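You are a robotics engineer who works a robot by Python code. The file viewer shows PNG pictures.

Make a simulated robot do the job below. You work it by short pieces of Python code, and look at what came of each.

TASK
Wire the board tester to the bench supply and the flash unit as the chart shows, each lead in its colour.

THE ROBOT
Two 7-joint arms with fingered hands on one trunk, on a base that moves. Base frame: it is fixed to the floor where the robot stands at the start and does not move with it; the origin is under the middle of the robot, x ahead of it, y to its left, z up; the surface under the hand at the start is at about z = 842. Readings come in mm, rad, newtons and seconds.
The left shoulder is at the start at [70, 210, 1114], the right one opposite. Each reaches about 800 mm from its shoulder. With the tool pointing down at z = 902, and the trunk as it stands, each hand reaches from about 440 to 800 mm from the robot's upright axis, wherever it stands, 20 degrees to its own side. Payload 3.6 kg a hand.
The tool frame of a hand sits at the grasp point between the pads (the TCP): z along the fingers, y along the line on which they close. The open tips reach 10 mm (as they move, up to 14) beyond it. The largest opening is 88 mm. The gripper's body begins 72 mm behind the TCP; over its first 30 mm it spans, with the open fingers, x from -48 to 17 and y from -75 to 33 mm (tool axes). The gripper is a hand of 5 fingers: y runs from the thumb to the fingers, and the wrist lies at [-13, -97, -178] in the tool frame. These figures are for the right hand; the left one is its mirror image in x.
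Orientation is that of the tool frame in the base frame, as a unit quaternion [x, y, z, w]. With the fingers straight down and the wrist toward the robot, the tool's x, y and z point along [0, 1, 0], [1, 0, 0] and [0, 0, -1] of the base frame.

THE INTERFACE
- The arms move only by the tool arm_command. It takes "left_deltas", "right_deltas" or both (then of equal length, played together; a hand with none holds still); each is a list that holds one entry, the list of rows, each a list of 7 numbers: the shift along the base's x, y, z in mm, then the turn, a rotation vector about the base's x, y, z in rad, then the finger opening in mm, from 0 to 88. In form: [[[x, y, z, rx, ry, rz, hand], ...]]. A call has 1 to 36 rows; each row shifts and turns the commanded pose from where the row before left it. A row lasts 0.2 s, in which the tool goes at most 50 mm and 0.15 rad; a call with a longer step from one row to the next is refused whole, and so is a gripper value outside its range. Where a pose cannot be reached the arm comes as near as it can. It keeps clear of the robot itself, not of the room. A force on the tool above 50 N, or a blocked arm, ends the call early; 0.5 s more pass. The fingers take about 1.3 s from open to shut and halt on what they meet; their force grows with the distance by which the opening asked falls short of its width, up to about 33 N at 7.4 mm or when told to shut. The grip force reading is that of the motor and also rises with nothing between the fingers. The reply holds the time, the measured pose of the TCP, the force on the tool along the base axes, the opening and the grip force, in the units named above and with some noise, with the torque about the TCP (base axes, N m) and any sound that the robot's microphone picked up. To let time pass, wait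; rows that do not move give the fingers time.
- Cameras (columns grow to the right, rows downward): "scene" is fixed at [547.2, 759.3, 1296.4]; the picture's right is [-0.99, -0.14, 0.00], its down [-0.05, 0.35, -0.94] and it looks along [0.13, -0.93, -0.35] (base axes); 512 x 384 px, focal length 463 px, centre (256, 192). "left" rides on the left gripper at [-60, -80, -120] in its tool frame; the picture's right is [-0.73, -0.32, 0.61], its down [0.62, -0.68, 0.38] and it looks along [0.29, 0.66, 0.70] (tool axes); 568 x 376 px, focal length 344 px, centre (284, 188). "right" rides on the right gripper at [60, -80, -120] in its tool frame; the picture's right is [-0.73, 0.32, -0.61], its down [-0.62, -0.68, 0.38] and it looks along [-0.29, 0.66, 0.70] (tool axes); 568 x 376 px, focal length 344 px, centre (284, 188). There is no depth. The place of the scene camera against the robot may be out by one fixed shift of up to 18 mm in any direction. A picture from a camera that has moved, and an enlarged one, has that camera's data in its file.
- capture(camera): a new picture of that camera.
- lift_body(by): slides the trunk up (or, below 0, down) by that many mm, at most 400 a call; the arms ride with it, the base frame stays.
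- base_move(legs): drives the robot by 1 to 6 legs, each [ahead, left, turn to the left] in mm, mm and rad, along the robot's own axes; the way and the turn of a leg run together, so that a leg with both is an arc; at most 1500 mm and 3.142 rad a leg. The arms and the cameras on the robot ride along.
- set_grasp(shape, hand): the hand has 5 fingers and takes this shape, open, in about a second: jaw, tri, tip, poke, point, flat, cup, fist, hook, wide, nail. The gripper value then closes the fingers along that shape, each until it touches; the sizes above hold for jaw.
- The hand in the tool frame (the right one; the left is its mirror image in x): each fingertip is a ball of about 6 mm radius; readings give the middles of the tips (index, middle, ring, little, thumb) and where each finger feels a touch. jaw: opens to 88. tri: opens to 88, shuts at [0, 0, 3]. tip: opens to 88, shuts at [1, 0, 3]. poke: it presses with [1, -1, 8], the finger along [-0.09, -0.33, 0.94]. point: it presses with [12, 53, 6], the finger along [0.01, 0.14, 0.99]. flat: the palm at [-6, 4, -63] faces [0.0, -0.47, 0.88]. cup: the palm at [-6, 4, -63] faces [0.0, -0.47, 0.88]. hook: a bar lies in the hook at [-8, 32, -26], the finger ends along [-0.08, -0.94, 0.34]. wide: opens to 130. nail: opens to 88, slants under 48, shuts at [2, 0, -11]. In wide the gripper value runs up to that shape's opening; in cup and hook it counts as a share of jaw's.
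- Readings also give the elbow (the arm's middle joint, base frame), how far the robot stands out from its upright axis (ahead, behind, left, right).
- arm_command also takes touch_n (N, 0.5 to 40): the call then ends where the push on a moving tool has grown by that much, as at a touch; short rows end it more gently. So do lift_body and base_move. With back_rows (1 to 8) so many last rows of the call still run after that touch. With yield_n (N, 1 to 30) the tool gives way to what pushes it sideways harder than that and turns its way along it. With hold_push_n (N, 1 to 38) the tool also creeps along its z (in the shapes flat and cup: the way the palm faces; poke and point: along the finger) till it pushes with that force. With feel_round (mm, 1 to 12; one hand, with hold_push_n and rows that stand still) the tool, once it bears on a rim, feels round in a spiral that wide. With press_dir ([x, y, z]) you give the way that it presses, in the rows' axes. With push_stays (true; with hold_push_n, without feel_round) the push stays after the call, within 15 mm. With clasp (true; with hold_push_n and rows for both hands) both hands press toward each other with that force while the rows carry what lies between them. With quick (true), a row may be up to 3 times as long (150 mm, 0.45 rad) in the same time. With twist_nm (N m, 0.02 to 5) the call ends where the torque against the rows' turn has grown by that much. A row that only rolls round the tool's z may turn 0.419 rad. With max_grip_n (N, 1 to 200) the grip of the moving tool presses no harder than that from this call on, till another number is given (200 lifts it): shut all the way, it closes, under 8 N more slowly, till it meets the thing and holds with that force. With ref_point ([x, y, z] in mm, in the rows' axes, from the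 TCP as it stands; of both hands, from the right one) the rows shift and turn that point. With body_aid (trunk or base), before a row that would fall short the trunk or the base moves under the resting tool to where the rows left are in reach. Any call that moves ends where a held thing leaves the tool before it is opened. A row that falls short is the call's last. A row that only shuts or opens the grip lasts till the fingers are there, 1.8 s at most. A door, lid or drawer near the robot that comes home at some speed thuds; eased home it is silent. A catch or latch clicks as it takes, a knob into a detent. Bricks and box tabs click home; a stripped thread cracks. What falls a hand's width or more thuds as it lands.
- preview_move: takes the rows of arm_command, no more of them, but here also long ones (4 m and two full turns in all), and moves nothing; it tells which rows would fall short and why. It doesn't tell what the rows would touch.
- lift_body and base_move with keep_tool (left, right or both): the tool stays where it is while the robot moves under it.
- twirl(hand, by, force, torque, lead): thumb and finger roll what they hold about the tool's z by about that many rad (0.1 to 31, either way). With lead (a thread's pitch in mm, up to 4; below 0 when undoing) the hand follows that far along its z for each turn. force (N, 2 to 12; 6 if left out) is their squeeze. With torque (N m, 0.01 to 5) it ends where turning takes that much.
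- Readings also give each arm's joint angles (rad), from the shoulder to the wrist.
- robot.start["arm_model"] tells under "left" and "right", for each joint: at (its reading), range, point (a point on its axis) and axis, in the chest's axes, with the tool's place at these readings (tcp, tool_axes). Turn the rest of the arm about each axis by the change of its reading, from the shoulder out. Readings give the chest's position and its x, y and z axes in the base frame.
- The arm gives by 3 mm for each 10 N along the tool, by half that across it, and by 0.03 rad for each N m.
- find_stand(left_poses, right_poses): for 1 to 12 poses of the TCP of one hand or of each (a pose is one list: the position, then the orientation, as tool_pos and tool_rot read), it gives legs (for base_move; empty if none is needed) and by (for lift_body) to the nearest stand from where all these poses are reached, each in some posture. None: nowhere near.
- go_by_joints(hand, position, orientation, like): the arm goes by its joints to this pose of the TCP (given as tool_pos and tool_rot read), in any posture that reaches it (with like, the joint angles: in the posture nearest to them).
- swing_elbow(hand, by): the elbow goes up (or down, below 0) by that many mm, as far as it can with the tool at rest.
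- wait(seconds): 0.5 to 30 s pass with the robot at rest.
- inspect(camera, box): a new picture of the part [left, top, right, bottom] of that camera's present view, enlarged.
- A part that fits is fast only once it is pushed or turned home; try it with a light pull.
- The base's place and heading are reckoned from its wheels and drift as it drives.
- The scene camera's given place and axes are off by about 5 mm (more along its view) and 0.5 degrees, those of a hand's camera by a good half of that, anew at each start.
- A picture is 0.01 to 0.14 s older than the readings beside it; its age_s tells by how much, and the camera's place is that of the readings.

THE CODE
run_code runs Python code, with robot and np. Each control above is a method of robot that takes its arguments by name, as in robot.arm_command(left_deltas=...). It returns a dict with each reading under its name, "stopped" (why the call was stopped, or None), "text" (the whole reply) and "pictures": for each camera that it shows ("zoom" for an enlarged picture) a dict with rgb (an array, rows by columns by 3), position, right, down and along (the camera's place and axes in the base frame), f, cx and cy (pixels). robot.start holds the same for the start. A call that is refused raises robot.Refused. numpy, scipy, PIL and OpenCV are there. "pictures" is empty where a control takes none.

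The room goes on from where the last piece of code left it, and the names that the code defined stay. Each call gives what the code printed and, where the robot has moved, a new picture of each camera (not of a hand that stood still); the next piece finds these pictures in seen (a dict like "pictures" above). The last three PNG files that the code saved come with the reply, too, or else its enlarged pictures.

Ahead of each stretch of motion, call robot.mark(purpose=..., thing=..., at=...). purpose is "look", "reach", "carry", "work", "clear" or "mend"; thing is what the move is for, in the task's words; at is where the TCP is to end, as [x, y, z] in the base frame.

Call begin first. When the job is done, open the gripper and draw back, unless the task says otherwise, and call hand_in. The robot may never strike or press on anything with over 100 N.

Request:
begin()

```text
The code runs in /workdir/runs/start0.
time_s: 0.0
left_tool_pos: [444.8, 198.1, 1120.6]
left_tool_rot: [0.708, 0.707, 0.0, 0.0]
left_ft_force: [0.0, 0.1, 0.0]
left_wrist_torque: [-0.01, 0.01, -0.03]
left_opening: 87.8
left_grip_force: 0.1
left_shape: jaw
left_fingertips: [[-5.3, 48.6, 2.2], [8.4, 49.3, 2.6], [22.8, 49.7, -0.1], [35.7, 48.2, -15.7], [-0.7, -50.2, 1.8]]
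left_joint angles: [2.409, 1.023, -1.859, 2.168, 1.583, -1.412, 1.129]
left_elbow: [199.9, 458.3, 1244.4]
right_tool_pos: [525.7, -177.1, 1131.2]
right_tool_rot: [0.707, 0.707, 0.0, -0.001]
right_ft_force: [0.5, 0.0, -1.1]
right_wrist_torque: [0.0, -0.01, 0.01]
right_opening: 87.6
right_grip_force: 0.1
right_shape: jaw
right_fingertips: [[5.1, 49.2, 2.2], [-8.6, 49.6, 3.2], [-22.4, 49.8, 0.1], [-35.4, 47.4, -15.7], [0.3, -50.5, 0.8]]
right_joint angles: [2.187, 0.838, -1.719, 1.847, 1.503, -1.412, 1.018]
right_elbow: [259.9, -417.9, 1242.4]
trunk travel left (down, up): [-650.0, 290.0]
robot x, y, heading: [0.2, -0.0, 0.0]
stands out: [591.0, 267.0, 526.0, 487.0]
chest position: [3.1, 1.2, 1114.4]
chest axes: [[1.0, 0.0, -0.0025], [0.0, 1.0, -0.0001], [0.0025, 0.0001, 1.0]]
at 0 s; pictures: scene, right, left
```

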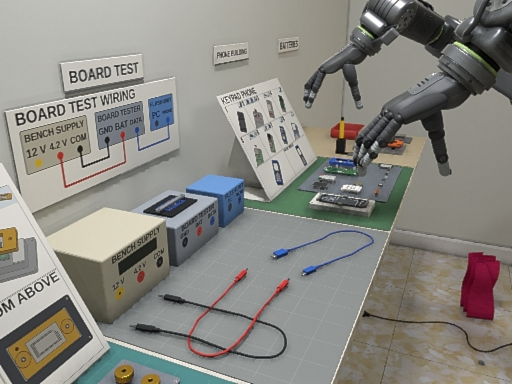

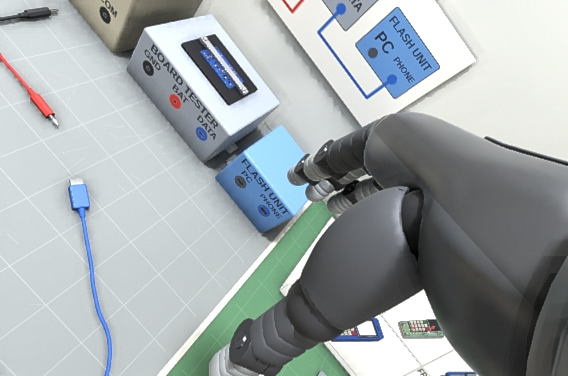

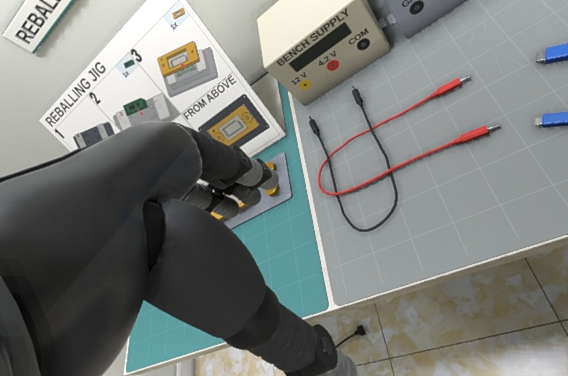

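```python
from PIL import Image
import numpy as np
print(robot.start.keys())
for k,v in robot.start['pictures'].items():
    print(k,{a:(b if a!='rgb' else b.shape) for a,b in v.items()})
print(robot.start['arm_model'])
def zoom(cam,box,name):
    r=robot.inspect(camera=cam,box=box)
    p=r['pictures']['zoom']
    Image.fromarray(p['rgb']).save(name+'.png')
    return p
z1=zoom('scene',[0,50,200,215],'chart')
z2=zoom('scene',[80,165,260,320],'boxes')
z3=zoom('scene',[120,215,390,375],'leads')
print({a:(b if a!='rgb' else b.shape) for a,b in z3.items()})
```

```text
dict_keys(['stopped', 'text', 'time_s', 'left_tool_pos', 'left_tool_rot', 'left_ft_force', 'left_wrist_torque', 'left_opening', 'left_grip_force', 'left_shape', 'left_fingertips', 'left_joint angles', 'left_elbow', 'right_tool_pos', 'right_tool_rot', 'right_ft_force', 'right_wrist_torque', 'right_opening', 'right_grip_force', 'right_shape', 'right_fingertips', 'right_joint angles', 'right_elbow', 'trunk travel left (down, up)', 'robot x, y, heading', 'stands out', 'chest position', 'chest axes', 'pictures', 'arm_model'])
scene {'position': array([ 547.2,  759.3, 1296.4]), 'right': array([-0.9899, -0.142 ,  0.    ]), 'down': array([-0.0502,  0.3502, -0.9353]), 'along': array([ 0.1329, -0.9258, -0.3538]), 'f': 462.9, 'cx': 256.0, 'cy': 192.0, 'age_s': 0.079, 'rgb': (384, 512, 3)}
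right {'position': array([ 446.8, -117.8, 1250.1]), 'right': array([ 0.3232, -0.7261,  0.6069]), 'down': array([-0.6819, -0.6234, -0.3827]), 'along': array([ 0.6563, -0.2901, -0.6966]), 'f': 344.1, 'cx': 284.0, 'cy': 188.0, 'age_s': 0.037, 'rgb': (376, 568, 3)}
left {'position': array([ 366.1,  138.9, 1239.5]), 'right': array([-0.3248, -0.7263, -0.6058]), 'down': array([-0.6815,  0.6239, -0.3825]), 'along': array([ 0.6557,  0.2886, -0.6976]), 'f': 344.1, 'cx': 284.0, 'cy': 188.0, 'age_s': 0.041, 'rgb': (376, 568, 3)}
{'left': {'at': [2.40908, 1.02329, -1.85895, 2.16718, 1.58336, -1.41249, 1.1287], 'range': [[-1.15192, 2.96706], [-0.40143, 2.56563], [-2.56563, 2.56563], [0.03491, 2.51327], [-2.86234, 2.86234], [-1.41372, 1.41372], [-3.00197, 3.00197]], 'point': [[67.3, 142.2, 0.3], [67.3, 210.1, 0.3], [99.2, 288.7, 36.0], [195.8, 457.5, 131.6], [256.8, 386.7, 159.9], [342.4, 210.0, 185.6], [375.6, 210.0, 141.8]], 'axis': [[0.0, -1.0, -0.0001], [-0.7451, -0.0001, 0.6669], [-0.3472, -0.8538, -0.388], [0.5526, 0.1481, -0.8202], [-0.432, 0.8925, -0.1299], [-0.7197, -0.4279, -0.5468], [-0.6048, -0.0003, 0.7963]], 'slides': [False, False, False, False, False, False, False], 'tcp': [439.9, 197.5, 8.2], 'tool_axes': [[-0.0002, 1.0, 0.0002], [1.0, 0.0002, 0.0038], [0.0038, 0.0002, -1.0]]}, 'right': {'at': [2.18707, 0.83706, -1.7195, 1.84708, 1.50325, -1.41215, 1.01753], 'range': [[-1.15192, 2.96706], [-0.40143, 2.56563], [-2.56563, 2.56563], [0.03491, 2.51327], [-2.86234, 2.86234], [-1.41372, 1.41372], [-3.00197, 3.00197]], 'point': [[67.3, -142.5, 0.3], [67.3, -210.4, 0.3], [117.5, -278.8, 36.0], [254.5, -419.0, 128.3], [322.7, -356.3, 159.1], [423.6, -190.0, 196.3], [456.9, -190.1, 152.5]], 'axis': [[0.0, -1.0, -0.0001], [0.5801, 0.0001, -0.8146], [0.5454, -0.7428, 0.3883], [-0.484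, 0.0991, 0.8694], [0.5095, 0.8397, 0.188], [0.6771, -0.5261, 0.5145], [0.6047, -0.0006, -0.7964]], 'slides': [False, False, False, False, False, False, False], 'tcp': [521.1, -177.5, 18.9], 'tool_axes': [[0.0008, 1.0, -0.0001], [1.0, -0.0008, 0.0036], [0.0036, -0.0001, -1.0]]}}
{'position': array([ 547.2,  759.3, 1296.4]), 'right': array([-0.9899, -0.142 ,  0.    ]), 'down': array([-0.0502,  0.3502, -0.9353]), 'along': array([ 0.1329, -0.9258, -0.3538]), 'f': 877.7, 'cx': 257.9, 'cy': 19.9, 'age_s': 0.079, 'rgb': (384, 512, 3)}
at 0 s; pictures: chart.png, boxes.png, leads.png
```

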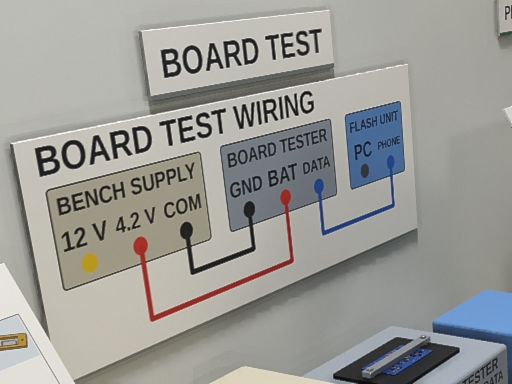

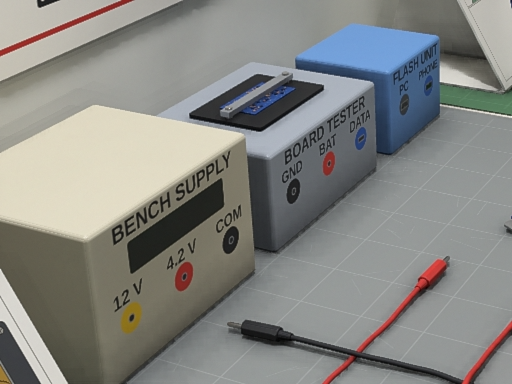

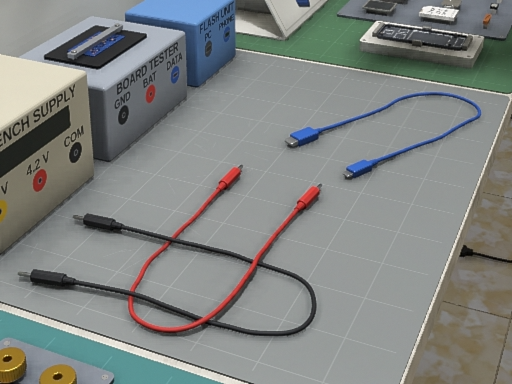

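```python
z4=zoom('right',[175,110,235,150],'a')
z5=zoom('right',[225,170,300,225],'b')
z6=zoom('right',[35,165,125,225],'c')
```

```text
at 0 s; pictures: a.png, b.png, c.png
```

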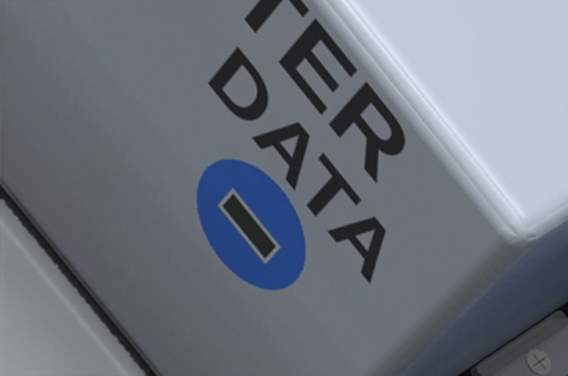

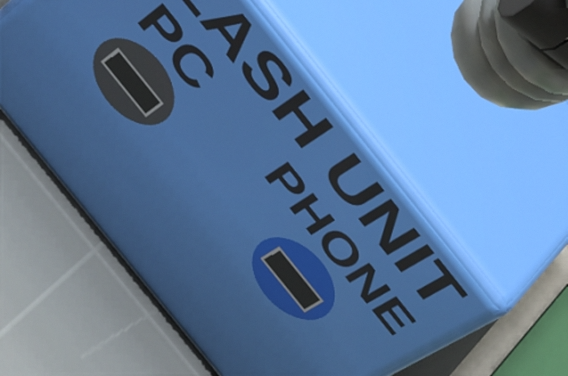

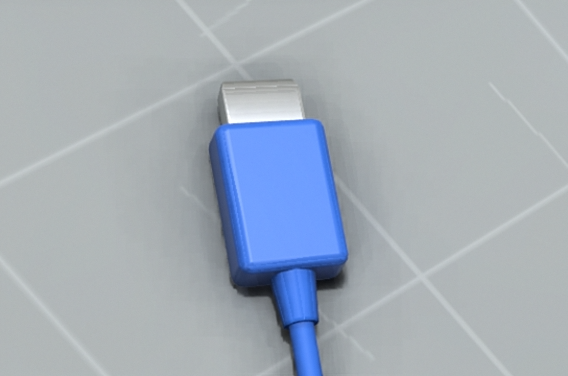

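```python
z7=zoom('left',[474,40,568,135],'a')
z8=zoom('scene',[260,230,345,290],'b')
z9=zoom('left',[420,65,514,150],'c')
```

```text
at 0 s; pictures: a.png, b.png, c.png
```

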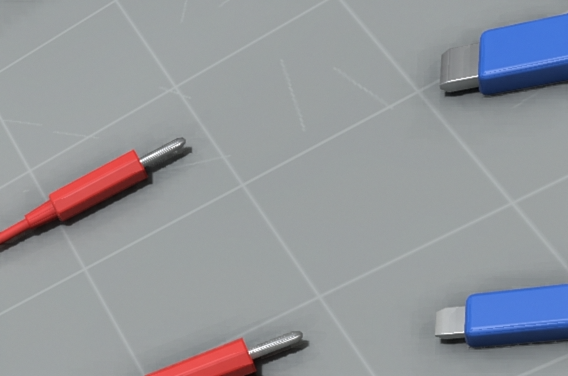

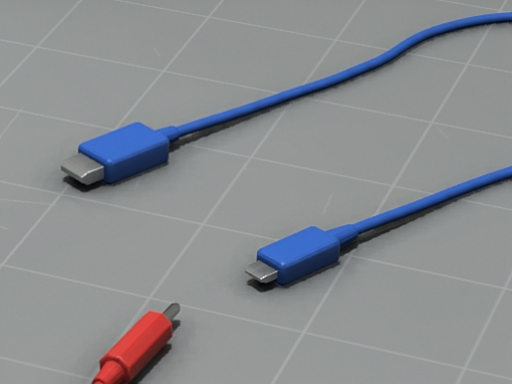

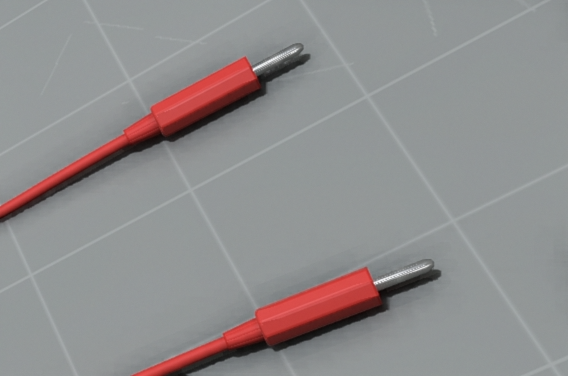

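```python
import pickle
Z={}
def zm(cam,box,name):
    p=zoom(cam,box,name); Z[name]=p; return p
zm('scene',[105,250,175,302],'s_sup')
zm('scene',[172,205,252,265],'s_tes')
zm('left',[285,25,385,100],'l_sup')
```

```text
at 0 s; pictures: s_sup.png, s_tes.png, l_sup.png
```

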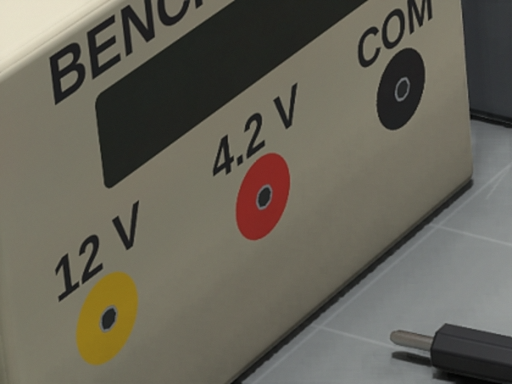

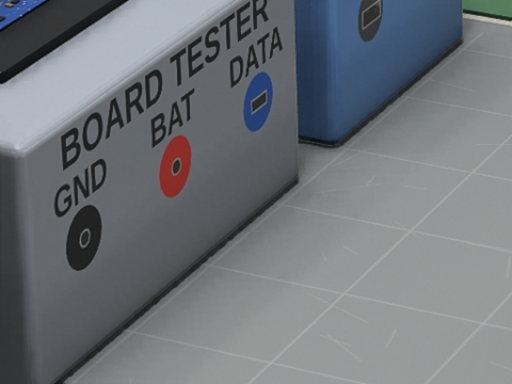

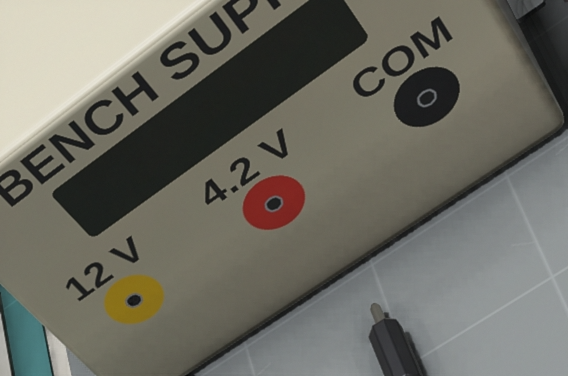

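```python
zm('right',[125,55,225,150],'r_tes')
zm('left',[290,75,390,145],'l_blk')
zm('scene',[120,282,200,342],'s_blk')
```

```text
at 0 s; pictures: r_tes.png, l_blk.png, s_blk.png
```

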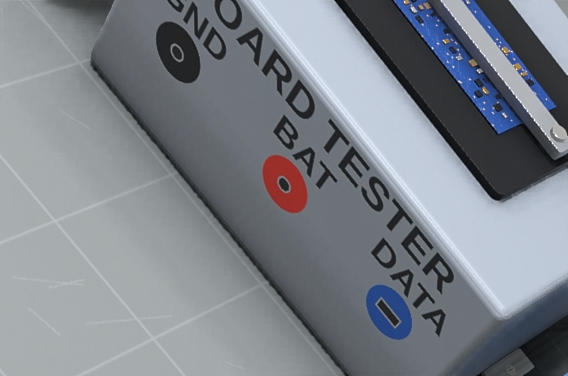

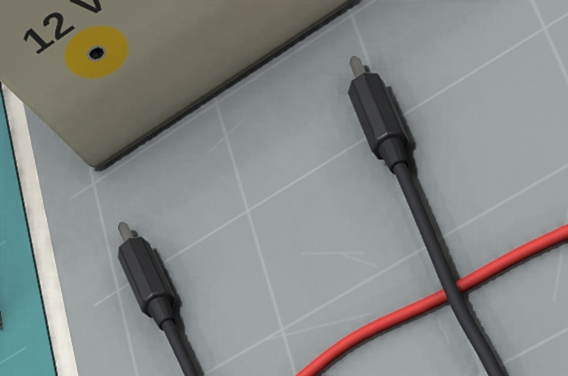

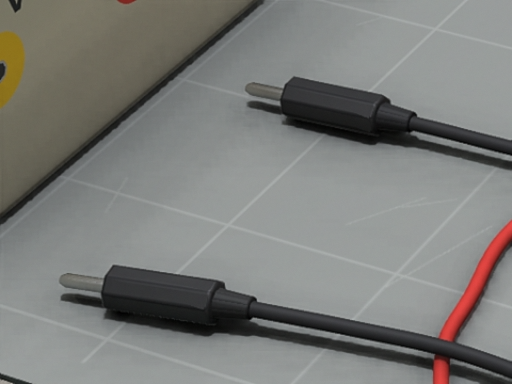

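```python
zm('right',[0,0,130,135],'r_top')
zm('scene',[220,245,305,305],'s_red')
zm('left',[380,0,474,62],'l_tes')
```

```text
at 0 s; pictures: r_top.png, s_red.png, l_tes.png
```

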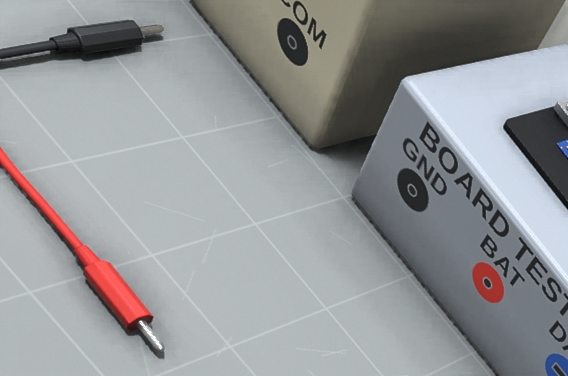

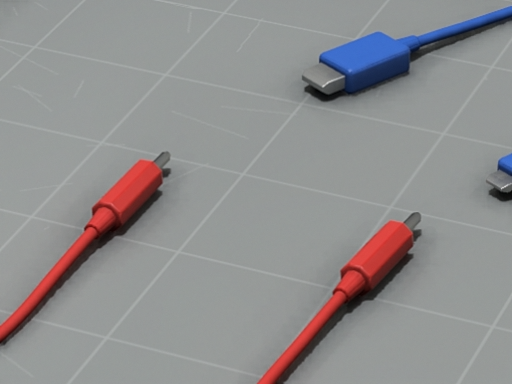

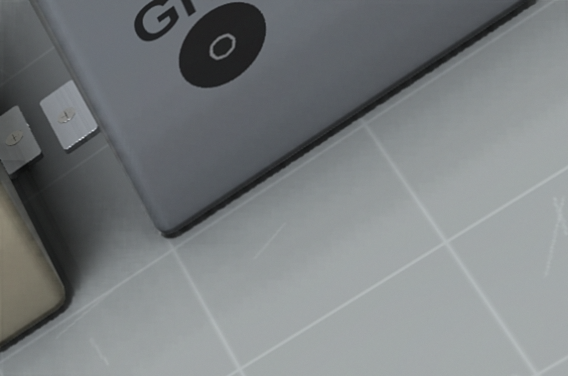

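```python
Z.update(dict(r_data=z4,r_fl=z5,r_A=z6,l_blue=z7,s_blue=z8,l_red=z9,s_boxes=z2,s_leads=z3))
def ray(p,u,v):
    d=p['along']+p['right']*(u-p['cx'])/p['f']+p['down']*(v-p['cy'])/p['f']
    return np.array(p['position'],float),d/np.linalg.norm(d)
def proj(p,X):
    d=np.array(X,float)-p['position']; z=d@p['along']
    return np.array([p['cx']+p['f']*(d@p['right'])/z,p['cy']+p['f']*(d@p['down'])/z])
def tri(obs):
    A=np.zeros((3,3));b=np.zeros(3);R=[]
    for p,u,v in obs:
        if isinstance(p,str):p=Z[p]
        o,d=ray(p,u,v);M=np.eye(3)-np.outer(d,d);A+=M;b+=M@o;R.append((o,M))
    X=np.linalg.solve(A,b)
    return X,[round(float(np.linalg.norm(M@(X-o))),1) for o,M in R]
def onz(p,u,v,z):
    if isinstance(p,str):p=Z[p]
    o,d=ray(p,u,v);return o+d*(z-o[2])/d[2]
def onx(p,u,v,x):
    if isinstance(p,str):p=Z[p]
    o,d=ray(p,u,v);return o+d*(x-o[0])/d[0]
np.set_printoptions(precision=1,suppress=True,linewidth=160)
OBS={
'12V':[('s_sup',108,318),('l_sup',134,300)],
'4.2':[('s_sup',264,196),('l_sup',274,203)],
'COM':[('s_sup',402,89),('l_sup',426,98),('r_top',292,42)],
'GND':[('s_tes',84,238),('l_tes',222,46),('r_tes',177,52)],
'BAT':[('s_tes',176,166),('r_tes',284,184)],
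'DATA':[('s_tes',259,102),('r_data',250,225)],
'PC':[('s_tes',371,15),('r_fl',132,81)],
'PHONE':[('s_boxes',429,86),('r_fl',292,278)],
'blk1tip':[('s_blk',246,89),('l_blk',354,58),('r_top',163,29)],
'blk2tip':[('s_blk',60,280),('l_blk',121,223)],
'red1tip':[('s_red',168,154),('l_red',302,46),('r_top',162,352)],
'red2tip':[('s_red',419,214),('l_red',433,263)],
'Atip':[('s_blue',72,172),('l_blue',442,70),('r_A',258,85)],
'Ctip':[('s_blue',254,273),('l_blue',436,324)],
}
for k,o in OBS.items():
    X,e=tri(o);print(k,X,e)
    if len(o)==3: print('    hands only',*tri(o[1:]))
```

```text
12V [847.3 170.9 887.3] [2.4, 2.4]
4.2 [832.7 118.2 887.5] [2.2, 2.2]
COM [819.4  63.4 884.9] [2.8, 2.8, 2.7]
    hands only [825.   64.8 878.4] [1.3, 1.3]
GND [797.3 -18.5 885. ] [2.4, 2.6, 2.3]
    hands only [802.5 -18.3 878.8] [1.2, 1.2]
BAT [782.5 -73.4 885.6] [1.6, 1.6]
DATA [ 768.  -126.3  885.6] [1.2, 1.2]
PC [ 745.9 -206.7  885.7] [0.7, 0.7]
PHONE [ 731.9 -256.4  886.1] [0.4, 0.4]
blk1tip [807.5 112.7 847.3] [2.9, 2.6, 2.8]
    hands only [812.  114.6 840.9] [1.4, 1.4]
blk2tip [823.  200.1 850.3] [2.2, 2.2]
red1tip [670.8   1.2 848.1] [2.3, 2.9, 2.7]
    hands only [674.2   1.7 841.3] [1.7, 1.7]
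red2tip [589.5  29.1 851.8] [1.4, 1.4]
Atip [631.3 -52.5 848.3] [1.9, 2.8, 2.3]
    hands only [634.3 -52.8 841.6] [1.4, 1.4]
Ctip [567.8   7.1 851.6] [1.3, 1.3]
at 0 s; pictures: none, as the robot has not moved
```

```python
from scipy.spatial.transform import Rotation as Rot
from scipy.optimize import least_squares
S=robot.start; P0=S['pictures']
for uv in [(334,307),(568,237),(125,375)]: print('edge L',onz(P0['left'],*uv,842))
for uv in [(331,383),(390,232),(414,165)]: print('edge S',onz(P0['scene'],*uv,842))
AM=S['arm_model']
def fk(h,q,full=False):
    m=AM[h];R=np.eye(3);t=np.zeros(3);pts=[]
    for i in range(7):
        a=np.array(m['axis'][i]);a=a/np.linalg.norm(a);p=np.array(m['point'][i])
        pts.append(R@p+t)
        Ri=Rot.from_rotvec(a*(q[i]-m['at'][i])).as_matrix()
        t=R@(p-Ri@p)+t;R=R@Ri
    X=R@np.array(m['tcp'])+t;T=R@np.array(m['tool_axes']).T
    return (X,T,pts) if full else (X,T)
CH=np.array(S['chest position']);CA=np.array(S['chest axes']).T
for h in ('left','right'):
    X,T=fk(h,S[h+'_joint angles']);print(CH+CA@X,S[h+'_tool_pos'],Rot.from_matrix(CA@T).as_quat()*1000)
def ik(h,X,T,ch=CH,yaw=0,q0=None,n=12,seed=0):
    Rb=Rot.from_euler('z',yaw).as_matrix()
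    Xc=Rb.T@(np.array(X)-ch);Tc=Rb.T@T
    rg=np.array(AM[h]['range']);rng=np.random.default_rng(seed);out=[]
    mid=rg.mean(1);half=(rg[:,1]-rg[:,0])/2
    def res(q):
        x,t=fk(h,q)
        return np.r_[(x-Xc),200*Rot.from_matrix(t@Tc.T).as_rotvec(),0.5*((q-mid)/half)**3]
    for k in range(n):
        qi=np.clip(q0 if (k==0 and q0 is not None) else (AM[h]['at'] if k==0 else rng.uniform(rg[:,0],rg[:,1])),rg[:,0]+1e-3,rg[:,1]-1e-3)
        s=least_squares(res,qi,bounds=(rg[:,0],rg[:,1]),max_nfev=60)
        e=np.linalg.norm(s.fun[:6]);mg=np.min(np.minimum(s.x-rg[:,0],rg[:,1]-s.x))
        out.append((e,mg,s.x))
    return out
def pose(h,az,side,tilt=0):
    # plug direction azimuth az (deg); side 'idx' or 'lit' faces the plug's tip; tilt: fingers lean toward the tip
    a=np.radians(az);d=np.array([np.cos(a),np.sin(a),0]);t=np.radians(tilt)
    z=np.array([0,0,-1.])*np.cos(t)+d*np.sin(t);f=d*np.cos(t)+np.array([0,0,1.])*np.sin(t)
    sg=(1 if h=='right' else -1)*(1 if side=='idx' else -1)
    x=sg*f;y=np.cross(z,x);return np.c_[x,y,z]
def quat(T): return Rot.from_matrix(T).as_quat().tolist()
for h in('left','right'):
  for side in('idx','lit'):
    for nm,X in (('4.2',[815,123,885]),('BAT',[765,-68,885]),('PHONE',[714,-251,885])):
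      for tilt in (0,25):
        r=robot.find_stand(**{h+'_poses':[X+quat(pose(h,-15,side,tilt))]})
        print(h,side,nm,tilt,r.get('legs'),r.get('by'))
print(r['text'])
```

```text
edge L [527.6 311.6 842. ]
edge L [458.4  68.4 842. ]
edge L [642.8 751.  842. ]
edge S [517.6 265.2 842. ]
edge S [ 382. -220.  842.]
edge S [ 240.4 -751.1  842. ]
[ 442.9  198.5 1121.3] [444.8, 198.1, 1120.6] [707.3 706.9   0.7   0.4]
[ 524.3 -176.6 1132.2] [525.7, -177.1, 1131.2] [707.7 706.5   0.9   0.3]
left idx 4.2 0 [[300.0, 0.0, 0.0]] 0.0
left idx 4.2 25 [[225.0, 0.0, 0.0]] 0.0
left idx BAT 0 [[300.0, -75.0, 0.0]] 0.0
left idx BAT 25 [[225.0, -75.0, 0.0]] 0.0
left idx PHONE 0 [[300.0, -225.0, 0.0]] 0.0
left idx PHONE 25 [[225.0, -225.0, 0.0]] 0.0
left lit 4.2 0 [[300.0, 0.0, 0.0]] 0.0
left lit 4.2 25 [[225.0, 0.0, 0.0]] 0.0
left lit BAT 0 [[300.0, 0.0, 0.0]] 0.0
left lit BAT 25 [[225.0, 0.0, 0.0]] 0.0
left lit PHONE 0 [[225.0, -225.0, 0.0]] 0.0
left lit PHONE 25 [[225.0, -75.0, 0.0]] 0.0
right idx 4.2 0 [[375.0, 150.0, 0.0]] 0.0
right idx 4.2 25 [[300.0, 225.0, 0.0]] 0.0
right idx BAT 0 [[300.0, 0.0, 0.0]] 0.0
right idx BAT 25 [[225.0, 75.0, 0.0]] 0.0
right idx PHONE 0 [[225.0, -75.0, 0.0]] 0.0
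right idx PHONE 25 [[150.0, 0.0, 0.0]] 0.0
right lit 4.2 0 [[300.0, 75.0, 0.0]] 0.0
right lit 4.2 25 [[225.0, 75.0, 0.0]] 0.0
right lit BAT 0 [[225.0, 0.0, 0.0]] 0.0
right lit BAT 25 [[150.0, 0.0, 0.0]] 0.0
right lit PHONE 0 [[225.0, 0.0, 0.0]] 0.0
right lit PHONE 25 [[150.0, 0.0, 0.0]] 0.0
legs: [[150.0, 0.0, 0.0]]
by: 0.0
at 0 s; pictures: scene
```

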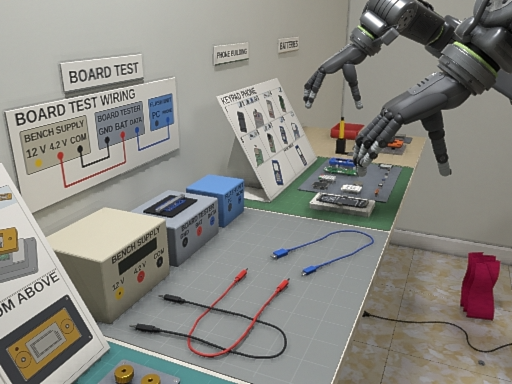

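```python
# more tie points, then a small bundle adjustment with priors
OBS.update({
'tesFL':[('l_tes',170,236),('r_top',353,197)],
'blk1front':[('s_blk',286,96),('l_blk',362,80),('r_top',139,33)],
'blk1tail':[('s_blk',412,122),('l_blk',399,166),('r_top',53,45)],
'blk2front':[('s_blk',107,286),('l_blk',130,245)],
'blk2tail':[('s_blk',251,307),('l_blk',167,322)],
'red1tail':[('s_red',90,232),('l_red',125,138),('r_top',84,252)],
'red2tail':[('s_red',339,294),('l_red',226,341)],
'Atail':[('s_blue',178,131),('r_A',301,322)],
'Ctail':[('s_blue',357,230)],
})
del OBS['Ctail']; del OBS['tesFL']
camof=lambda n:{'s':0,'l':1,'r':2}[n[0]]
def corr(p,c):
    R=Rot.from_rotvec(c[3:]).as_matrix();q=dict(p)
    q['position']=p['position']+c[:3]
    for k in('right','down','along'):q[k]=R@p[k]
    return q
names=list(OBS);X0=np.array([tri(OBS[k])[0] for k in names])
def res(x):
    C=x[:18].reshape(3,6);X=x[18:].reshape(-1,3);r=[]
    for i,k in enumerate(names):
        for n,u,v in OBS[k]:
            p=corr(Z[n],C[camof(n)]);dist=np.linalg.norm(X[i]-p['position'])
            s=0.3 if k.isupper() or k[0].isdigit() else 0.8
            r+=list((proj(p,X[i])-[u,v])*dist/p['f']/s)
    r+=list(C[0,:3]/9)+list(C[0,3:]/0.006)
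    for j in(1,2): r+=list(C[j,:3]/2.)+list(C[j,3:]/0.004)
    zs=X[:8,2];r+=list((zs-zs.mean())/0.3)
    ii=[i for i,k in enumerate(names) if k[:3] in('blk','red')];zs=X[ii,2];r+=list((zs-zs.mean())/0.7);r.append((zs.mean()-848)/1.5)
    return np.array(r)
s=least_squares(res,np.r_[np.zeros(18),X0.ravel()])
C=s.x[:18].reshape(3,6);print(s.cost);print(np.c_[C[:,:3],np.degrees(C[:,3:])].round(2).tolist())
W={k:x for k,x in zip(names,s.x[18:].reshape(-1,3))}
for k in W:print(k,W[k])
Ps=np.array([W[k][:2] for k in names[:8]]);vv=np.linalg.svd(Ps-Ps.mean(0))[2];print(np.degrees(np.arctan2(vv[1,1],vv[1,0])),(Ps-Ps.mean(0))@vv[1])
for k in('blk1','blk2','red1','red2','A'):
    d=W[k+'tip']-W[k+'tail'];print(k,np.linalg.norm(d),np.degrees(np.arctan2(d[1],d[0])))
ZC={n:corr(Z[n],C[camof(n)]) for n in Z}
d=W['Ctip']-onz(ZC['s_blue'],357,230,W['Ctip'][2]);print('C',np.linalg.norm(d),np.degrees(np.arctan2(d[1],d[0])))
U=np.array([np.cos(np.radians(-15.1)),np.sin(np.radians(-15.1)),0]);V=np.array([-U[1],U[0],0])
def onu(p,u,v,uu):
    o,d=ray(p,u,v);return o+d*(uu-o@U)/(d@U)
uf=np.mean([W[k]@U for k in names[:8]]);print('uf',uf)
for n,uv in (('sup top',(88,238)),('sup top R',(244,137)),('sup bot R',(254,273)),('tes top',(269,160)),('tes bot',(273,251)),('fl top',(386,74))):
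    X=onu(ZC['s_boxes'],*uv,uf);print(n,X,X@V)
```

```text
8.696071722092652
[[-4.01, 1.46, -5.45, -0.17, -0.05, 0.28], [-0.35, -1.43, 0.38, 0.01, -0.04, -0.06], [0.54, 1.36, 0.52, 0.26, -0.06, -0.15]]
12V [848.8 169.9 884.1]
4.2 [834.5 116.8 884.2]
COM [820.2  64.  884.2]
GND [798.1 -17.9 884.3]
BAT [783.5 -71.  884.3]
DATA [ 769.1 -124.   884.2]
PC [ 747.2 -204.7  884.2]
PHONE [ 733.3 -254.8  884.3]
blk1tip [807.9 113.6 847.2]
blk2tip [824.1 199.4 847.4]
red1tip [671.2   2.2 847.6]
red2tip [590.5  26.8 847.7]
Atip [631.7 -51.5 847.7]
Ctip [568.8   4.5 847.5]
blk1front [796.3 116.1 847.7]
blk1tail [758.7 125.1 848.3]
blk2front [812.1 200.7 847.8]
blk2tail [774.6 204.3 848. ]
red1tail [687.1  50.1 847.2]
red2tail [609.6  73.6 847.6]
Atail [600.  -84.1 848.6]
-15.20462423744699 [-0.1 -0.   0.   0.2  0.   0.   0.  -0.2]
blk1 50.526242547403676 -13.18472620232731
blk2 49.74638004920612 -5.636128127463472
red1 50.508622066378386 -108.37552601037127
red2 50.57447866759576 -112.1640174210667
A 45.50785413788939 45.86838597380125
C 43.93310210100876 45.7846335374292
uf 774.961729378894
sup top [856.  197.8 956.5] 413.9775845456461
sup top R [813.5  40.2 955.3] 250.78477793149779
sup bot R [813.6  40.6 843.9] 251.1832362726887
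tes top [805.9  12.1 924.6] 221.5993582853201
tes bot [806.7  14.9 848.7] 224.52485143979698
fl top [ 756.5 -171.2  927. ] 31.7845215876994
at 0 s; pictures: none, as the robot has not moved
```

```python
U=np.array([np.cos(np.radians(-15.2)),np.sin(np.radians(-15.2)),0]);V=np.array([-U[1],U[0],0]);ZZ=np.array([0,0,1.])
B=np.array([U,V,ZZ])
uf=np.mean([W[k]@U for k in names[:8]])
for k in W: print(k,B@W[k])
for n,pts in (('r_data',[(233,193),(223,206),(276,245),(265,258)]),('r_fl',[(281,251),(265,262),(320,299),(304,311)]),('r_fl',[(119,51),(104,62),(161,102),(146,113)])):
    print(n,[ (B@onu(ZC[n],*p,uf))[1:] for p in pts])
f=lambda n,a,b,z:np.linalg.norm(onz(ZC[n],*a,z)-onz(ZC[n],*b,z))
print('A metal w',f('r_A',(224,100),(301,96),850),'body w',f('r_A',(218,135),(325,127),853),'body l',f('r_A',(270,122),(292,262),853))
print('C metal w',f('l_blue',(450,308),(451,335),849),'body w',f('l_blue',(480,296),(483,340),852),'A metal',f('l_blue',(462,45),(464,86),850))
print('C body',f('s_blue',(259,252),(313,227),852),f('s_blue',(259,252),(284,267),852),'A body',f('s_blue',(81,148),(138,123),853),f('s_blue',(81,148),(110,166),853))
print('red w',f('l_red',(305,294),(316,334),848))
def bw(u,v,z): return U*u+V*v+ZZ*z
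for su,sv,dz in ((150,170,0),(150,170,120),(200,170,120)):
  ch=bw(su+3,sv,1114+dz);print('stand',su,sv,dz)
  for h in('left','right'):
    for side in('idx','lit'):
      o=[]
      for nm,X,az in (('4.2',bw(755,331,886),-15),('BAT',bw(755,133,886),-15),('PHONE',bw(755,-56,886),-15),('blk2',bw(715,405,852),-6),('red2',bw(565,210,852),-112),('A',bw(610,90,852),46)):
        rs=ik(h,X,pose(h,az,side,0),ch,np.radians(-15.2),n=4)
        ok=[r for r in rs if r[0]<1]
        o.append(nm+':'+(('%.2f'%max(r[1] for r in ok)) if ok else 'x%.0f'%min(r[0] for r in rs)))
      print('  ',h,side,o)
```

```text
12V [774.6 386.5 884.1]
4.2 [774.6 331.5 884.2]
COM [774.7 276.8 884.2]
GND [774.8 191.9 884.3]
BAT [774.7 136.9 884.3]
DATA [774.7  82.  884.2]
PC [774.7  -1.7 884.2]
PHONE [774.5 -53.6 884.3]
blk1tip [749.9 321.4 847.2]
blk2tip [743.  408.5 847.4]
red1tip [647.1 178.1 847.6]
red2tip [562.8 180.7 847.7]
Atip [623.1 115.9 847.7]
Ctip [547.7 153.5 847.5]
blk1front [738.  320.8 847.7]
blk1tail [699.4 319.7 848.3]
blk2front [731.  406.6 847.8]
blk2tail [694.  400.3 848. ]
red1tail [649.9 228.5 847.2]
red2tail [568.9 230.9 847.6]
Atail [601.1  76.1 848.6]
r_data [array([ 86.8, 885.9]), array([ 86.7, 882.4]), array([ 77.3, 886. ]), array([ 77.2, 882.3])]
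r_fl [array([-47.6, 886.8]), array([-47.8, 880.7]), array([-60.3, 886.8]), array([-60.8, 880.5])]
r_fl [array([  4.7, 887. ]), array([  4.9, 881.2]), array([ -8.6, 887.1]), array([ -8.6, 881.3])]
A metal w 11.910258582433126 body w 16.45942453717713 body l 26.172900857238563
C metal w 8.422824426893289 body w 13.517248951390858 A metal 14.661021697957443
C body 24.07195073616163 11.314031206619505 A body 26.669985312646183 15.391138636774844
red w 12.969852720552126
stand 150 170 0
   left idx ['4.2:x4', 'BAT:x42', 'PHONE:x125', 'blk2:0.00', 'red2:0.23', 'A:x89']
   left lit ['4.2:0.32', 'BAT:0.45', 'PHONE:x33', 'blk2:0.43', 'red2:0.03', 'A:0.45']
   right idx ['4.2:x93', 'BAT:x24', 'PHONE:0.01', 'blk2:x112', 'red2:0.05', 'A:0.20']
   right lit ['4.2:x10', 'BAT:0.45', 'PHONE:0.19', 'blk2:x27', 'red2:0.22', 'A:0.11']
stand 150 170 120
   left idx ['4.2:0.00', 'BAT:x40', 'PHONE:x131', 'blk2:0.05', 'red2:0.18', 'A:x86']
   left lit ['4.2:0.33', 'BAT:0.39', 'PHONE:x49', 'blk2:0.47', 'red2:0.08', 'A:0.47']
   right idx ['4.2:x96', 'BAT:x17', 'PHONE:0.04', 'blk2:x119', 'red2:0.08', 'A:0.11']
   right lit ['4.2:x26', 'BAT:0.47', 'PHONE:0.23', 'blk2:x47', 'red2:0.15', 'A:0.20']
stand 200 170 120
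   left idx ['4.2:0.07', 'BAT:x24', 'PHONE:x115', 'blk2:0.07', 'red2:0.03', 'A:x93']
   left lit ['4.2:0.44', 'BAT:0.57', 'PHONE:x20', 'blk2:0.56', 'red2:0.18', 'A:0.32']
   right idx ['4.2:x81', 'BAT:x3', 'PHONE:0.09', 'blk2:x106', 'red2:0.20', 'A:0.07']
   right lit ['4.2:0.16', 'BAT:0.51', 'PHONE:0.34', 'blk2:x20', 'red2:0.06', 'A:0.34']
at 0 s; pictures: none, as the robot has not moved
```

```python
import time
print('floor plug',B@onz(P0['left'],358,330,0),B@onz(P0['scene'],366,314,0),B@onz(P0['scene'],510,345,0),'leg',B@onz(P0['left'],185,362,0))
def rodr(a,t):
    K=np.array([[0,-a[2],a[1]],[a[2],0,-a[0]],[-a[1],a[0],0]]);return np.eye(3)+np.sin(t)*K+(1-np.cos(t))*K@K
MM={h:dict(ax=[np.array(a)/np.linalg.norm(a) for a in AM[h]['axis']],pt=np.array(AM[h]['point']),at=np.array(AM[h]['at']),rg=np.array(AM[h]['range']),tcp=np.array(AM[h]['tcp']),T=np.array(AM[h]['tool_axes']).T) for h in('left','right')}
def fkj(h,q):
    m=MM[h];R=np.eye(3);t=np.zeros(3);ps=[];as_=[]
    for i in range(7):
        p=m['pt'][i];ps.append(R@p+t);as_.append(R@m['ax'][i]);Ri=rodr(m['ax'][i],q[i]-m['at'][i]);t=R@(p-Ri@p)+t;R=R@Ri
    X=R@m['tcp']+t;ps=np.array(ps);as_=np.array(as_)
    return X,R@m['T'],np.r_[np.cross(as_,X-ps).T,200*as_.T],ps
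def ik2(h,X,T,ch,yaw,q0=None,it=40):
    Rb=rodr(ZZ,yaw);Xc=Rb.T@(np.array(X)-ch);Tc=Rb.T@T;m=MM[h];rg=m['rg'];q=np.array(m['at'] if q0 is None else q0,float)
    for k in range(it):
        x,t,J,ps=fkj(h,q);e=np.r_[Xc-x,200*Rot.from_matrix(Tc@t.T).as_rotvec()]
        n=np.linalg.norm(e)
        if n>80:e=e*80/n
        Ji=J.T@np.linalg.inv(J@J.T+25*np.eye(6))
        g=np.exp(-(q-rg[:,0])/.2)-np.exp(-(rg[:,1]-q)/.2)
        nv=np.linalg.svd(J)[2][-1]
        q=q+Ji@e+(0.25*nv*(nv@g) if k<it-4 else 0)
        q=np.clip(q,rg[:,0]-.3,rg[:,1]+.3)
    mg=np.minimum(q-rg[:,0],rg[:,1]-q)
    return (mg.min() if n<2 else -1),q,int(mg.argmin()),ch+Rb@ps[3]
t0=time.time()
def stand_eval(h,poses,su,sv,hd,dz):
    ch=bw(su,sv,1114+dz);return [ik2(h,X,T,ch,np.radians(hd))[0] for X,T in poses]
Lp=[(bw(715,405,852),pose('left',-6,'idx')),(bw(720,320,852),pose('left',-13,'idx')),(bw(755,277,886),pose('left',-15,'idx')),(bw(755,192,886),pose('left',-15,'idx')),(bw(755,331,886),pose('left',-15,'idx')),(bw(755,137,886),pose('left',-15,'idx')),(bw(565,207,852),pose('left',-112,'idx')),(bw(648,205,852),pose('left',-108,'idx'))]
np.set_printoptions(precision=2)
for su in(160,220):
  for hd in(-15,0,15):
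    for sv in(-50,50,150):
      for dz in(100,220):
        print(su,hd,sv,dz,np.array(stand_eval('left',Lp,su,sv,hd,dz)))
print(time.time()-t0)
```

```text
floor plug [558.  803.5   0. ] [ 579.2 -996.6    0. ] [  -21.3 -1018.4     0. ] leg [ 623.3 1770.3    0. ]
160 -15 -50 100 [0.12 0.1  0.07 0.04 0.1  0.01 0.28 0.54]
160 -15 -50 220 [0.28 0.22 0.17 0.1  0.22 0.05 0.62 0.63]
160 -15 50 100 [ 0.07  0.06  0.03 -0.03  0.05 -0.09  0.25  0.4 ]
160 -15 50 220 [ 0.17  0.14  0.09 -1.    0.13 -1.    0.43  0.54]
160 -15 150 100 [ 0.04  0.03 -0.04 -0.2   0.   -1.    0.17  0.3 ]
160 -15 150 220 [ 0.1   0.06 -1.   -1.    0.05 -1.    0.25  0.41]
160 0 -50 100 [ 0.11  0.1   0.04 -0.04  0.08 -1.    0.45  0.61]
160 0 -50 220 [-1.   -1.   -1.   -1.   -1.   -1.    0.61  0.62]
160 0 50 100 [ 0.04  0.03 -0.06 -1.    0.   -1.    0.37  0.49]
160 0 50 220 [-1.   -1.   -1.   -1.   -1.   -1.    0.51  0.61]
160 0 150 100 [-0.03 -0.07 -1.   -1.   -1.   -1.    0.28  0.39]
160 0 150 220 [-1.   -1.   -1.   -1.   -1.   -1.    0.36  0.49]
160 15 -50 100 [-1.   -1.   -1.   -1.   -1.   -1.    0.58  0.62]
160 15 -50 220 [-1.   -1.   -1.   -1.   -1.   -1.    0.59  0.58]
160 15 50 100 [-1.   -1.   -1.   -1.   -1.   -1.    0.48  0.5 ]
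160 15 50 220 [-1.   -1.   -1.   -1.   -1.   -1.    0.59  0.42]
160 15 150 100 [-1.   -1.   -1.   -1.   -1.   -1.    0.35  0.26]
160 15 150 220 [-1.   -1.   -1.   -1.   -1.   -1.    0.39  0.2 ]
220 -15 -50 100 [0.08 0.06 0.06 0.05 0.07 0.05 0.11 0.34]
220 -15 -50 220 [0.24 0.18 0.14 0.1  0.18 0.08 0.47 0.63]
220 -15 50 100 [0.05 0.06 0.05 0.03 0.05 0.   0.08 0.27]
220 -15 50 220 [0.15 0.12 0.1  0.05 0.12 0.   0.31 0.41]
220 -15 150 100 [ 0.05  0.06  0.03 -0.05  0.05 -0.15  0.04  0.19]
220 -15 150 220 [ 0.1   0.08  0.04 -0.06  0.07 -1.    0.1   0.26]
220 0 -50 100 [0.12 0.11 0.08 0.04 0.1  0.01 0.26 0.52]
220 0 -50 220 [0.24 0.18 0.14 0.07 0.19 0.02 0.6  0.61]
220 0 50 100 [ 0.08  0.07  0.03 -0.04  0.06 -0.12  0.24  0.37]
220 0 50 220 [ 0.14  0.1   0.06 -1.    0.1  -1.    0.39  0.5 ]
220 0 150 100 [ 0.04  0.02 -0.06 -0.25 -0.   -1.    0.17  0.29]
220 0 150 220 [ 0.06  0.02 -1.   -1.    0.01 -1.    0.22  0.36]
220 15 -50 100 [ 0.1   0.09  0.03 -0.06  0.07 -1.    0.45  0.59]
220 15 -50 220 [-1.   -1.   -1.   -1.   -1.   -1.    0.58  0.6 ]
220 15 50 100 [ 0.04  0.02 -0.08 -1.   -0.01 -1.    0.37  0.47]
220 15 50 220 [-1.   -1.   -1.   -1.   -1.   -1.    0.5   0.56]
220 15 150 100 [-0.04 -0.12 -1.   -1.   -1.   -1.    0.25  0.33]
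220 15 150 220 [-1.   -1.   -1.   -1.   -1.   -1.    0.33  0.33]
5.155872344970703
at 0 s; pictures: none, as the robot has not moved
```

```python
def poser(h,az,tilt=0,roll=0,side='idx'):
    a=np.radians(az);d=np.array([np.cos(a),np.sin(a),0])
    return rodr(d,np.radians(roll))@pose(h,az,side,tilt)
def LP(t,r): return [(bw(715,405,852),poser('left',-6,t)),(bw(720,320,852),poser('left',-13,t)),(bw(755,277,886),poser('left',-15,t,r)),(bw(755,192,886),poser('left',-15,t,r)),(bw(755,331,886),poser('left',-15,t,r)),(bw(755,137,886),poser('left',-15,t,r)),(bw(565,207,852),poser('left',-112,t)),(bw(648,205,852),poser('left',-108,t))]
for t,r in((0,0),(8,0),(20,0),(0,-15),(0,15),(8,-15)):
  for su,hd,sv,dz in((160,-15,-50,220),(160,-15,-100,260),(160,-30,-50,260),(190,-15,-80,270),(160,-30,0,280)):
    print(t,r,(su,hd,sv,dz),np.array(stand_eval('left',LP(t,r),su,sv,hd,dz)))
def RP(t): return [(bw(610,92,852),poser('right',46,t)),(bw(535,132,852),poser('right',46,t)),(bw(755,82,886),poser('right',-15,t)),(bw(755,-54,886),poser('right',-15,t))]
for t in(0,8):
  for su,hd,sv,dz in((160,-15,300,220),(160,-15,350,260),(160,0,300,260),(190,-15,350,270),(160,0,250,280)):
    print('R',t,(su,hd,sv,dz),np.array(stand_eval('right',RP(t),su,sv,hd,dz)))
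for X,T in LP(0,0): print(ik2('left',X,T,bw(160,-50,1334),np.radians(-15)))
```

```text
0 0 (160, -15, -50, 220) [0.28 0.22 0.17 0.1  0.22 0.05 0.62 0.63]
0 0 (160, -15, -100, 260) [-1.   -1.   -1.    0.21 -1.   -1.    0.64  0.64]
0 0 (160, -30, -50, 260) [0.39 0.3  0.24 0.17 0.3  0.13 0.65 0.65]
0 0 (190, -15, -80, 270) [-1.    0.31  0.25  0.17  0.32  0.12  0.64  0.64]
0 0 (160, -30, 0, 280) [0.35 0.28 0.22 0.16 0.27 0.11 0.56 0.66]
8 0 (160, -15, -50, 220) [0.32 0.25 0.21 0.15 0.27 0.11 0.63 0.64]
8 0 (160, -15, -100, 260) [-1.    0.41  0.34  0.23  0.4   0.19  0.67  0.65]
8 0 (160, -30, -50, 260) [0.43 0.31 0.25 0.17 0.32 0.14 0.67 0.68]
8 0 (190, -15, -80, 270) [0.46 0.33 0.27 0.19 0.35 0.15 0.67 0.67]
8 0 (160, -30, 0, 280) [0.37 0.27 0.23 0.17 0.29 0.14 0.68 0.69]
20 0 (160, -15, -50, 220) [0.32 0.2  0.19 0.11 0.27 0.08 0.72 0.68]
20 0 (160, -15, -100, 260) [0.49 0.38 0.34 0.21 0.46 0.16 0.92 0.8 ]
20 0 (160, -30, -50, 260) [0.23 0.22 0.18 0.05 0.26 0.01 0.25 0.55]
20 0 (190, -15, -80, 270) [0.36 0.29 0.24 0.11 0.35 0.07 0.7  0.89]
20 0 (160, -30, 0, 280) [0.21 0.16 0.12 0.03 0.22 0.01 0.43 0.58]
0 -15 (160, -15, -50, 220) [0.28 0.22 0.3  0.25 0.33 0.21 0.62 0.63]
0 -15 (160, -15, -100, 260) [-1.   -1.   -1.    0.32 -1.    0.28  0.64  0.64]
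0 -15 (160, -30, -50, 260) [0.39 0.3  0.4  0.33 0.45 0.29 0.65 0.65]
0 -15 (190, -15, -80, 270) [-1.    0.31  0.38  0.32  0.43  0.28  0.64  0.64]
0 -15 (160, -30, 0, 280) [0.35 0.28 0.38 0.32 0.43 0.29 0.56 0.66]
0 15 (160, -15, -50, 220) [ 0.28  0.22  0.05 -1.    0.11 -1.    0.62  0.63]
0 15 (160, -15, -100, 260) [-1.   -1.   -1.   -1.   -1.   -1.    0.64  0.64]
0 15 (160, -30, -50, 260) [ 0.39  0.3   0.09  0.02  0.15 -0.03  0.65  0.65]
0 15 (190, -15, -80, 270) [-1.    0.31  0.14 -1.   -1.   -1.    0.64  0.64]
0 15 (160, -30, 0, 280) [ 0.35  0.28  0.07 -1.    0.12 -1.    0.56  0.66]
8 -15 (160, -15, -50, 220) [0.32 0.25 0.36 0.3  0.41 0.27 0.63 0.64]
8 -15 (160, -15, -100, 260) [-1.    0.41  0.48  0.39  0.34  0.34  0.67  0.65]
8 -15 (160, -30, -50, 260) [0.43 0.31 0.45 0.35 0.53 0.3  0.67 0.68]
8 -15 (190, -15, -80, 270) [0.46 0.33 0.45 0.36 0.52 0.31 0.67 0.67]
8 -15 (160, -30, 0, 280) [0.37 0.27 0.42 0.33 0.49 0.28 0.68 0.69]
R 0 (160, -15, 300, 220) [ 0.18 -0.02  0.09  0.2 ]
R 0 (160, -15, 350, 260) [ 0.33  0.11  0.15 -1.  ]
R 0 (160, 0, 300, 260) [ 0.2  -0.04  0.16  0.26]
R 0 (190, -15, 350, 270) [0.29 0.07 0.17 0.31]
R 0 (160, 0, 250, 280) [ 0.15 -0.06  0.14  0.25]
R 8 (160, -15, 300, 220) [0.27 0.04 0.13 0.24]
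R 8 (160, -15, 350, 260) [0.45 0.23 0.21 0.38]
R 8 (160, 0, 300, 260) [0.3  0.06 0.16 0.28]
R 8 (190, -15, 350, 270) [0.42 0.2  0.19 0.34]
R 8 (160, 0, 250, 280) [0.23 0.   0.16 0.26]
(np.float64(0.28355595713407444), array([ 1.1 ,  0.44, -2.  ,  0.43,  1.27, -1.13,  2.06]), 5, array([ 532.54,  132.25, 1194.01]))
(np.float64(0.22181140599246696), array([ 1.2 ,  0.43, -2.12,  0.77,  1.21, -1.19,  2.29]), 5, array([ 543.44,  129.47, 1216.68]))
(np.float64(0.17089316608199612), array([ 1.27,  0.31, -2.16,  0.68,  1.3 , -1.24,  2.22]), 5, array([ 550.61,   90.62, 1230.04]))
(np.float64(0.10251217836921289), array([ 1.27,  0.13, -2.22,  0.63,  1.39, -1.31,  2.3 ]), 5, array([ 543.81,   37.36, 1227.38]))
(np.float64(0.2219202072269384), array([ 1.23,  0.39, -2.09,  0.62,  1.25, -1.19,  2.11]), 5, array([ 548.  ,  113.79, 1224.49]))
(np.float64(0.05318503200760305), array([ 1.22, -0.02, -2.21,  0.47,  1.41, -1.36,  2.28]), 5, array([ 525.43,   -7.2 , 1214.52]))
(np.float64(0.617753778426537), array([ 0.96,  1.07, -1.94,  1.9 , -0.02, -0.73,  1.66]), 3, array([ 457.83,  307.06, 1228.21]))
(np.float64(0.6327967476574223), array([ 1.07,  0.9 , -1.93,  1.64,  0.22, -0.66,  1.58]), 2, array([ 493.71,  264.84, 1225.15]))
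at 0 s; pictures: none, as the robot has not moved
```

```python
print(proj(P0['scene'],P0['left']['position']),proj(P0['scene'],P0['right']['position']))
a=zoom('scene',[330,20,512,190],'a');b=zoom('scene',[290,0,440,115],'b')
```

```text
[472.97  66.26] [383.18  45.01]
at 0 s; pictures: a.png, b.png
```

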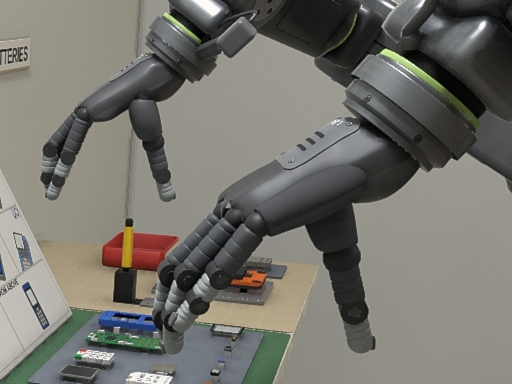

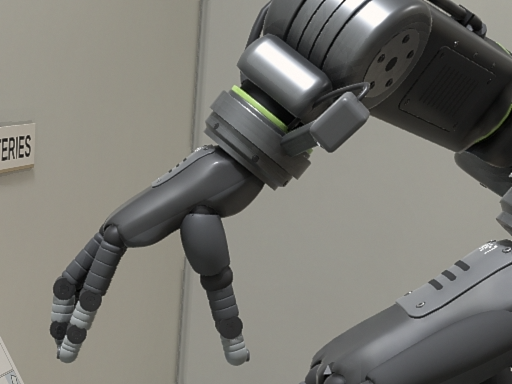

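```python
SC=corr(P0['scene'],C[0]);LC=corr(P0['left'],C[1]);RC=corr(P0['right'],C[2])
def onv(p,u,v,vv):
    o,d=ray(p,u,v);return o+d*(vv-o@V)/(d@V)
a=B@onz(SC,270,200,842);b=B@onz(SC,317,158,842);print('keypad bottom',a,b,'top',B@onv(SC,217,96,a[1]),B@onv(SC,277,78,b[1]))
a=B@onz(SC,110,349,842);print('reball bottom',a,B@onz(LC,286,137,842),'top',B@onv(SC,0,162,a[1]),B@onv(LC,185,0,a[1]))
X,e=tri([(SC,182,148),(RC,477,60)]);print('chart',B@X,e)
for su in (200,215):
 for sv in(-60,-100,-140):
  for dz in(240,280):
    print((su,sv,dz),np.array(stand_eval('left',LP(7,0),su,sv,-15.2,dz)))
```

```text
keypad bottom [ 747.26 -180.2   842.  ] [ 746.68 -609.31  842.  ] top [ 896.62 -180.2  1104.97] [ 898.31 -609.31 1103.66]
reball bottom [739.17 458.72 842.  ] [736.42 465.   842.  ] top [ 891.87  458.72 1106.42] [ 856.61  458.72 1077.46]
chart [ 923.77  -44.2  1083.93] [82.8, 82.8]
(200, -60, 240) [0.32 0.23 0.2  0.14 0.25 0.11 0.63 0.64]
(200, -60, 280) [0.42 0.31 0.25 0.18 0.32 0.14 0.66 0.67]
(200, -100, 240) [0.4  0.29 0.24 0.16 0.31 0.13 0.64 0.64]
(200, -100, 280) [0.37 0.37 0.3  0.21 0.39 0.17 0.68 0.68]
(200, -140, 240) [0.49 0.36 0.29 0.19 0.37 0.15 0.67 0.65]
(200, -140, 280) [-1.    0.46  0.36  0.25  0.47  0.2   0.75  0.73]
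(215, -60, 240) [0.3  0.21 0.18 0.12 0.23 0.1  0.6  0.64]
(215, -60, 280) [0.39 0.28 0.23 0.16 0.3  0.13 0.66 0.67]
(215, -100, 240) [0.38 0.27 0.22 0.15 0.29 0.12 0.64 0.64]
(215, -100, 280) [0.48 0.35 0.28 0.19 0.36 0.15 0.68 0.68]
(215, -140, 240) [0.47 0.34 0.27 0.18 0.35 0.14 0.68 0.65]
(215, -140, 280) [0.16 0.43 0.34 0.22 0.44 0.18 0.74 0.73]
at 0 s; pictures: none, as the robot has not moved
```

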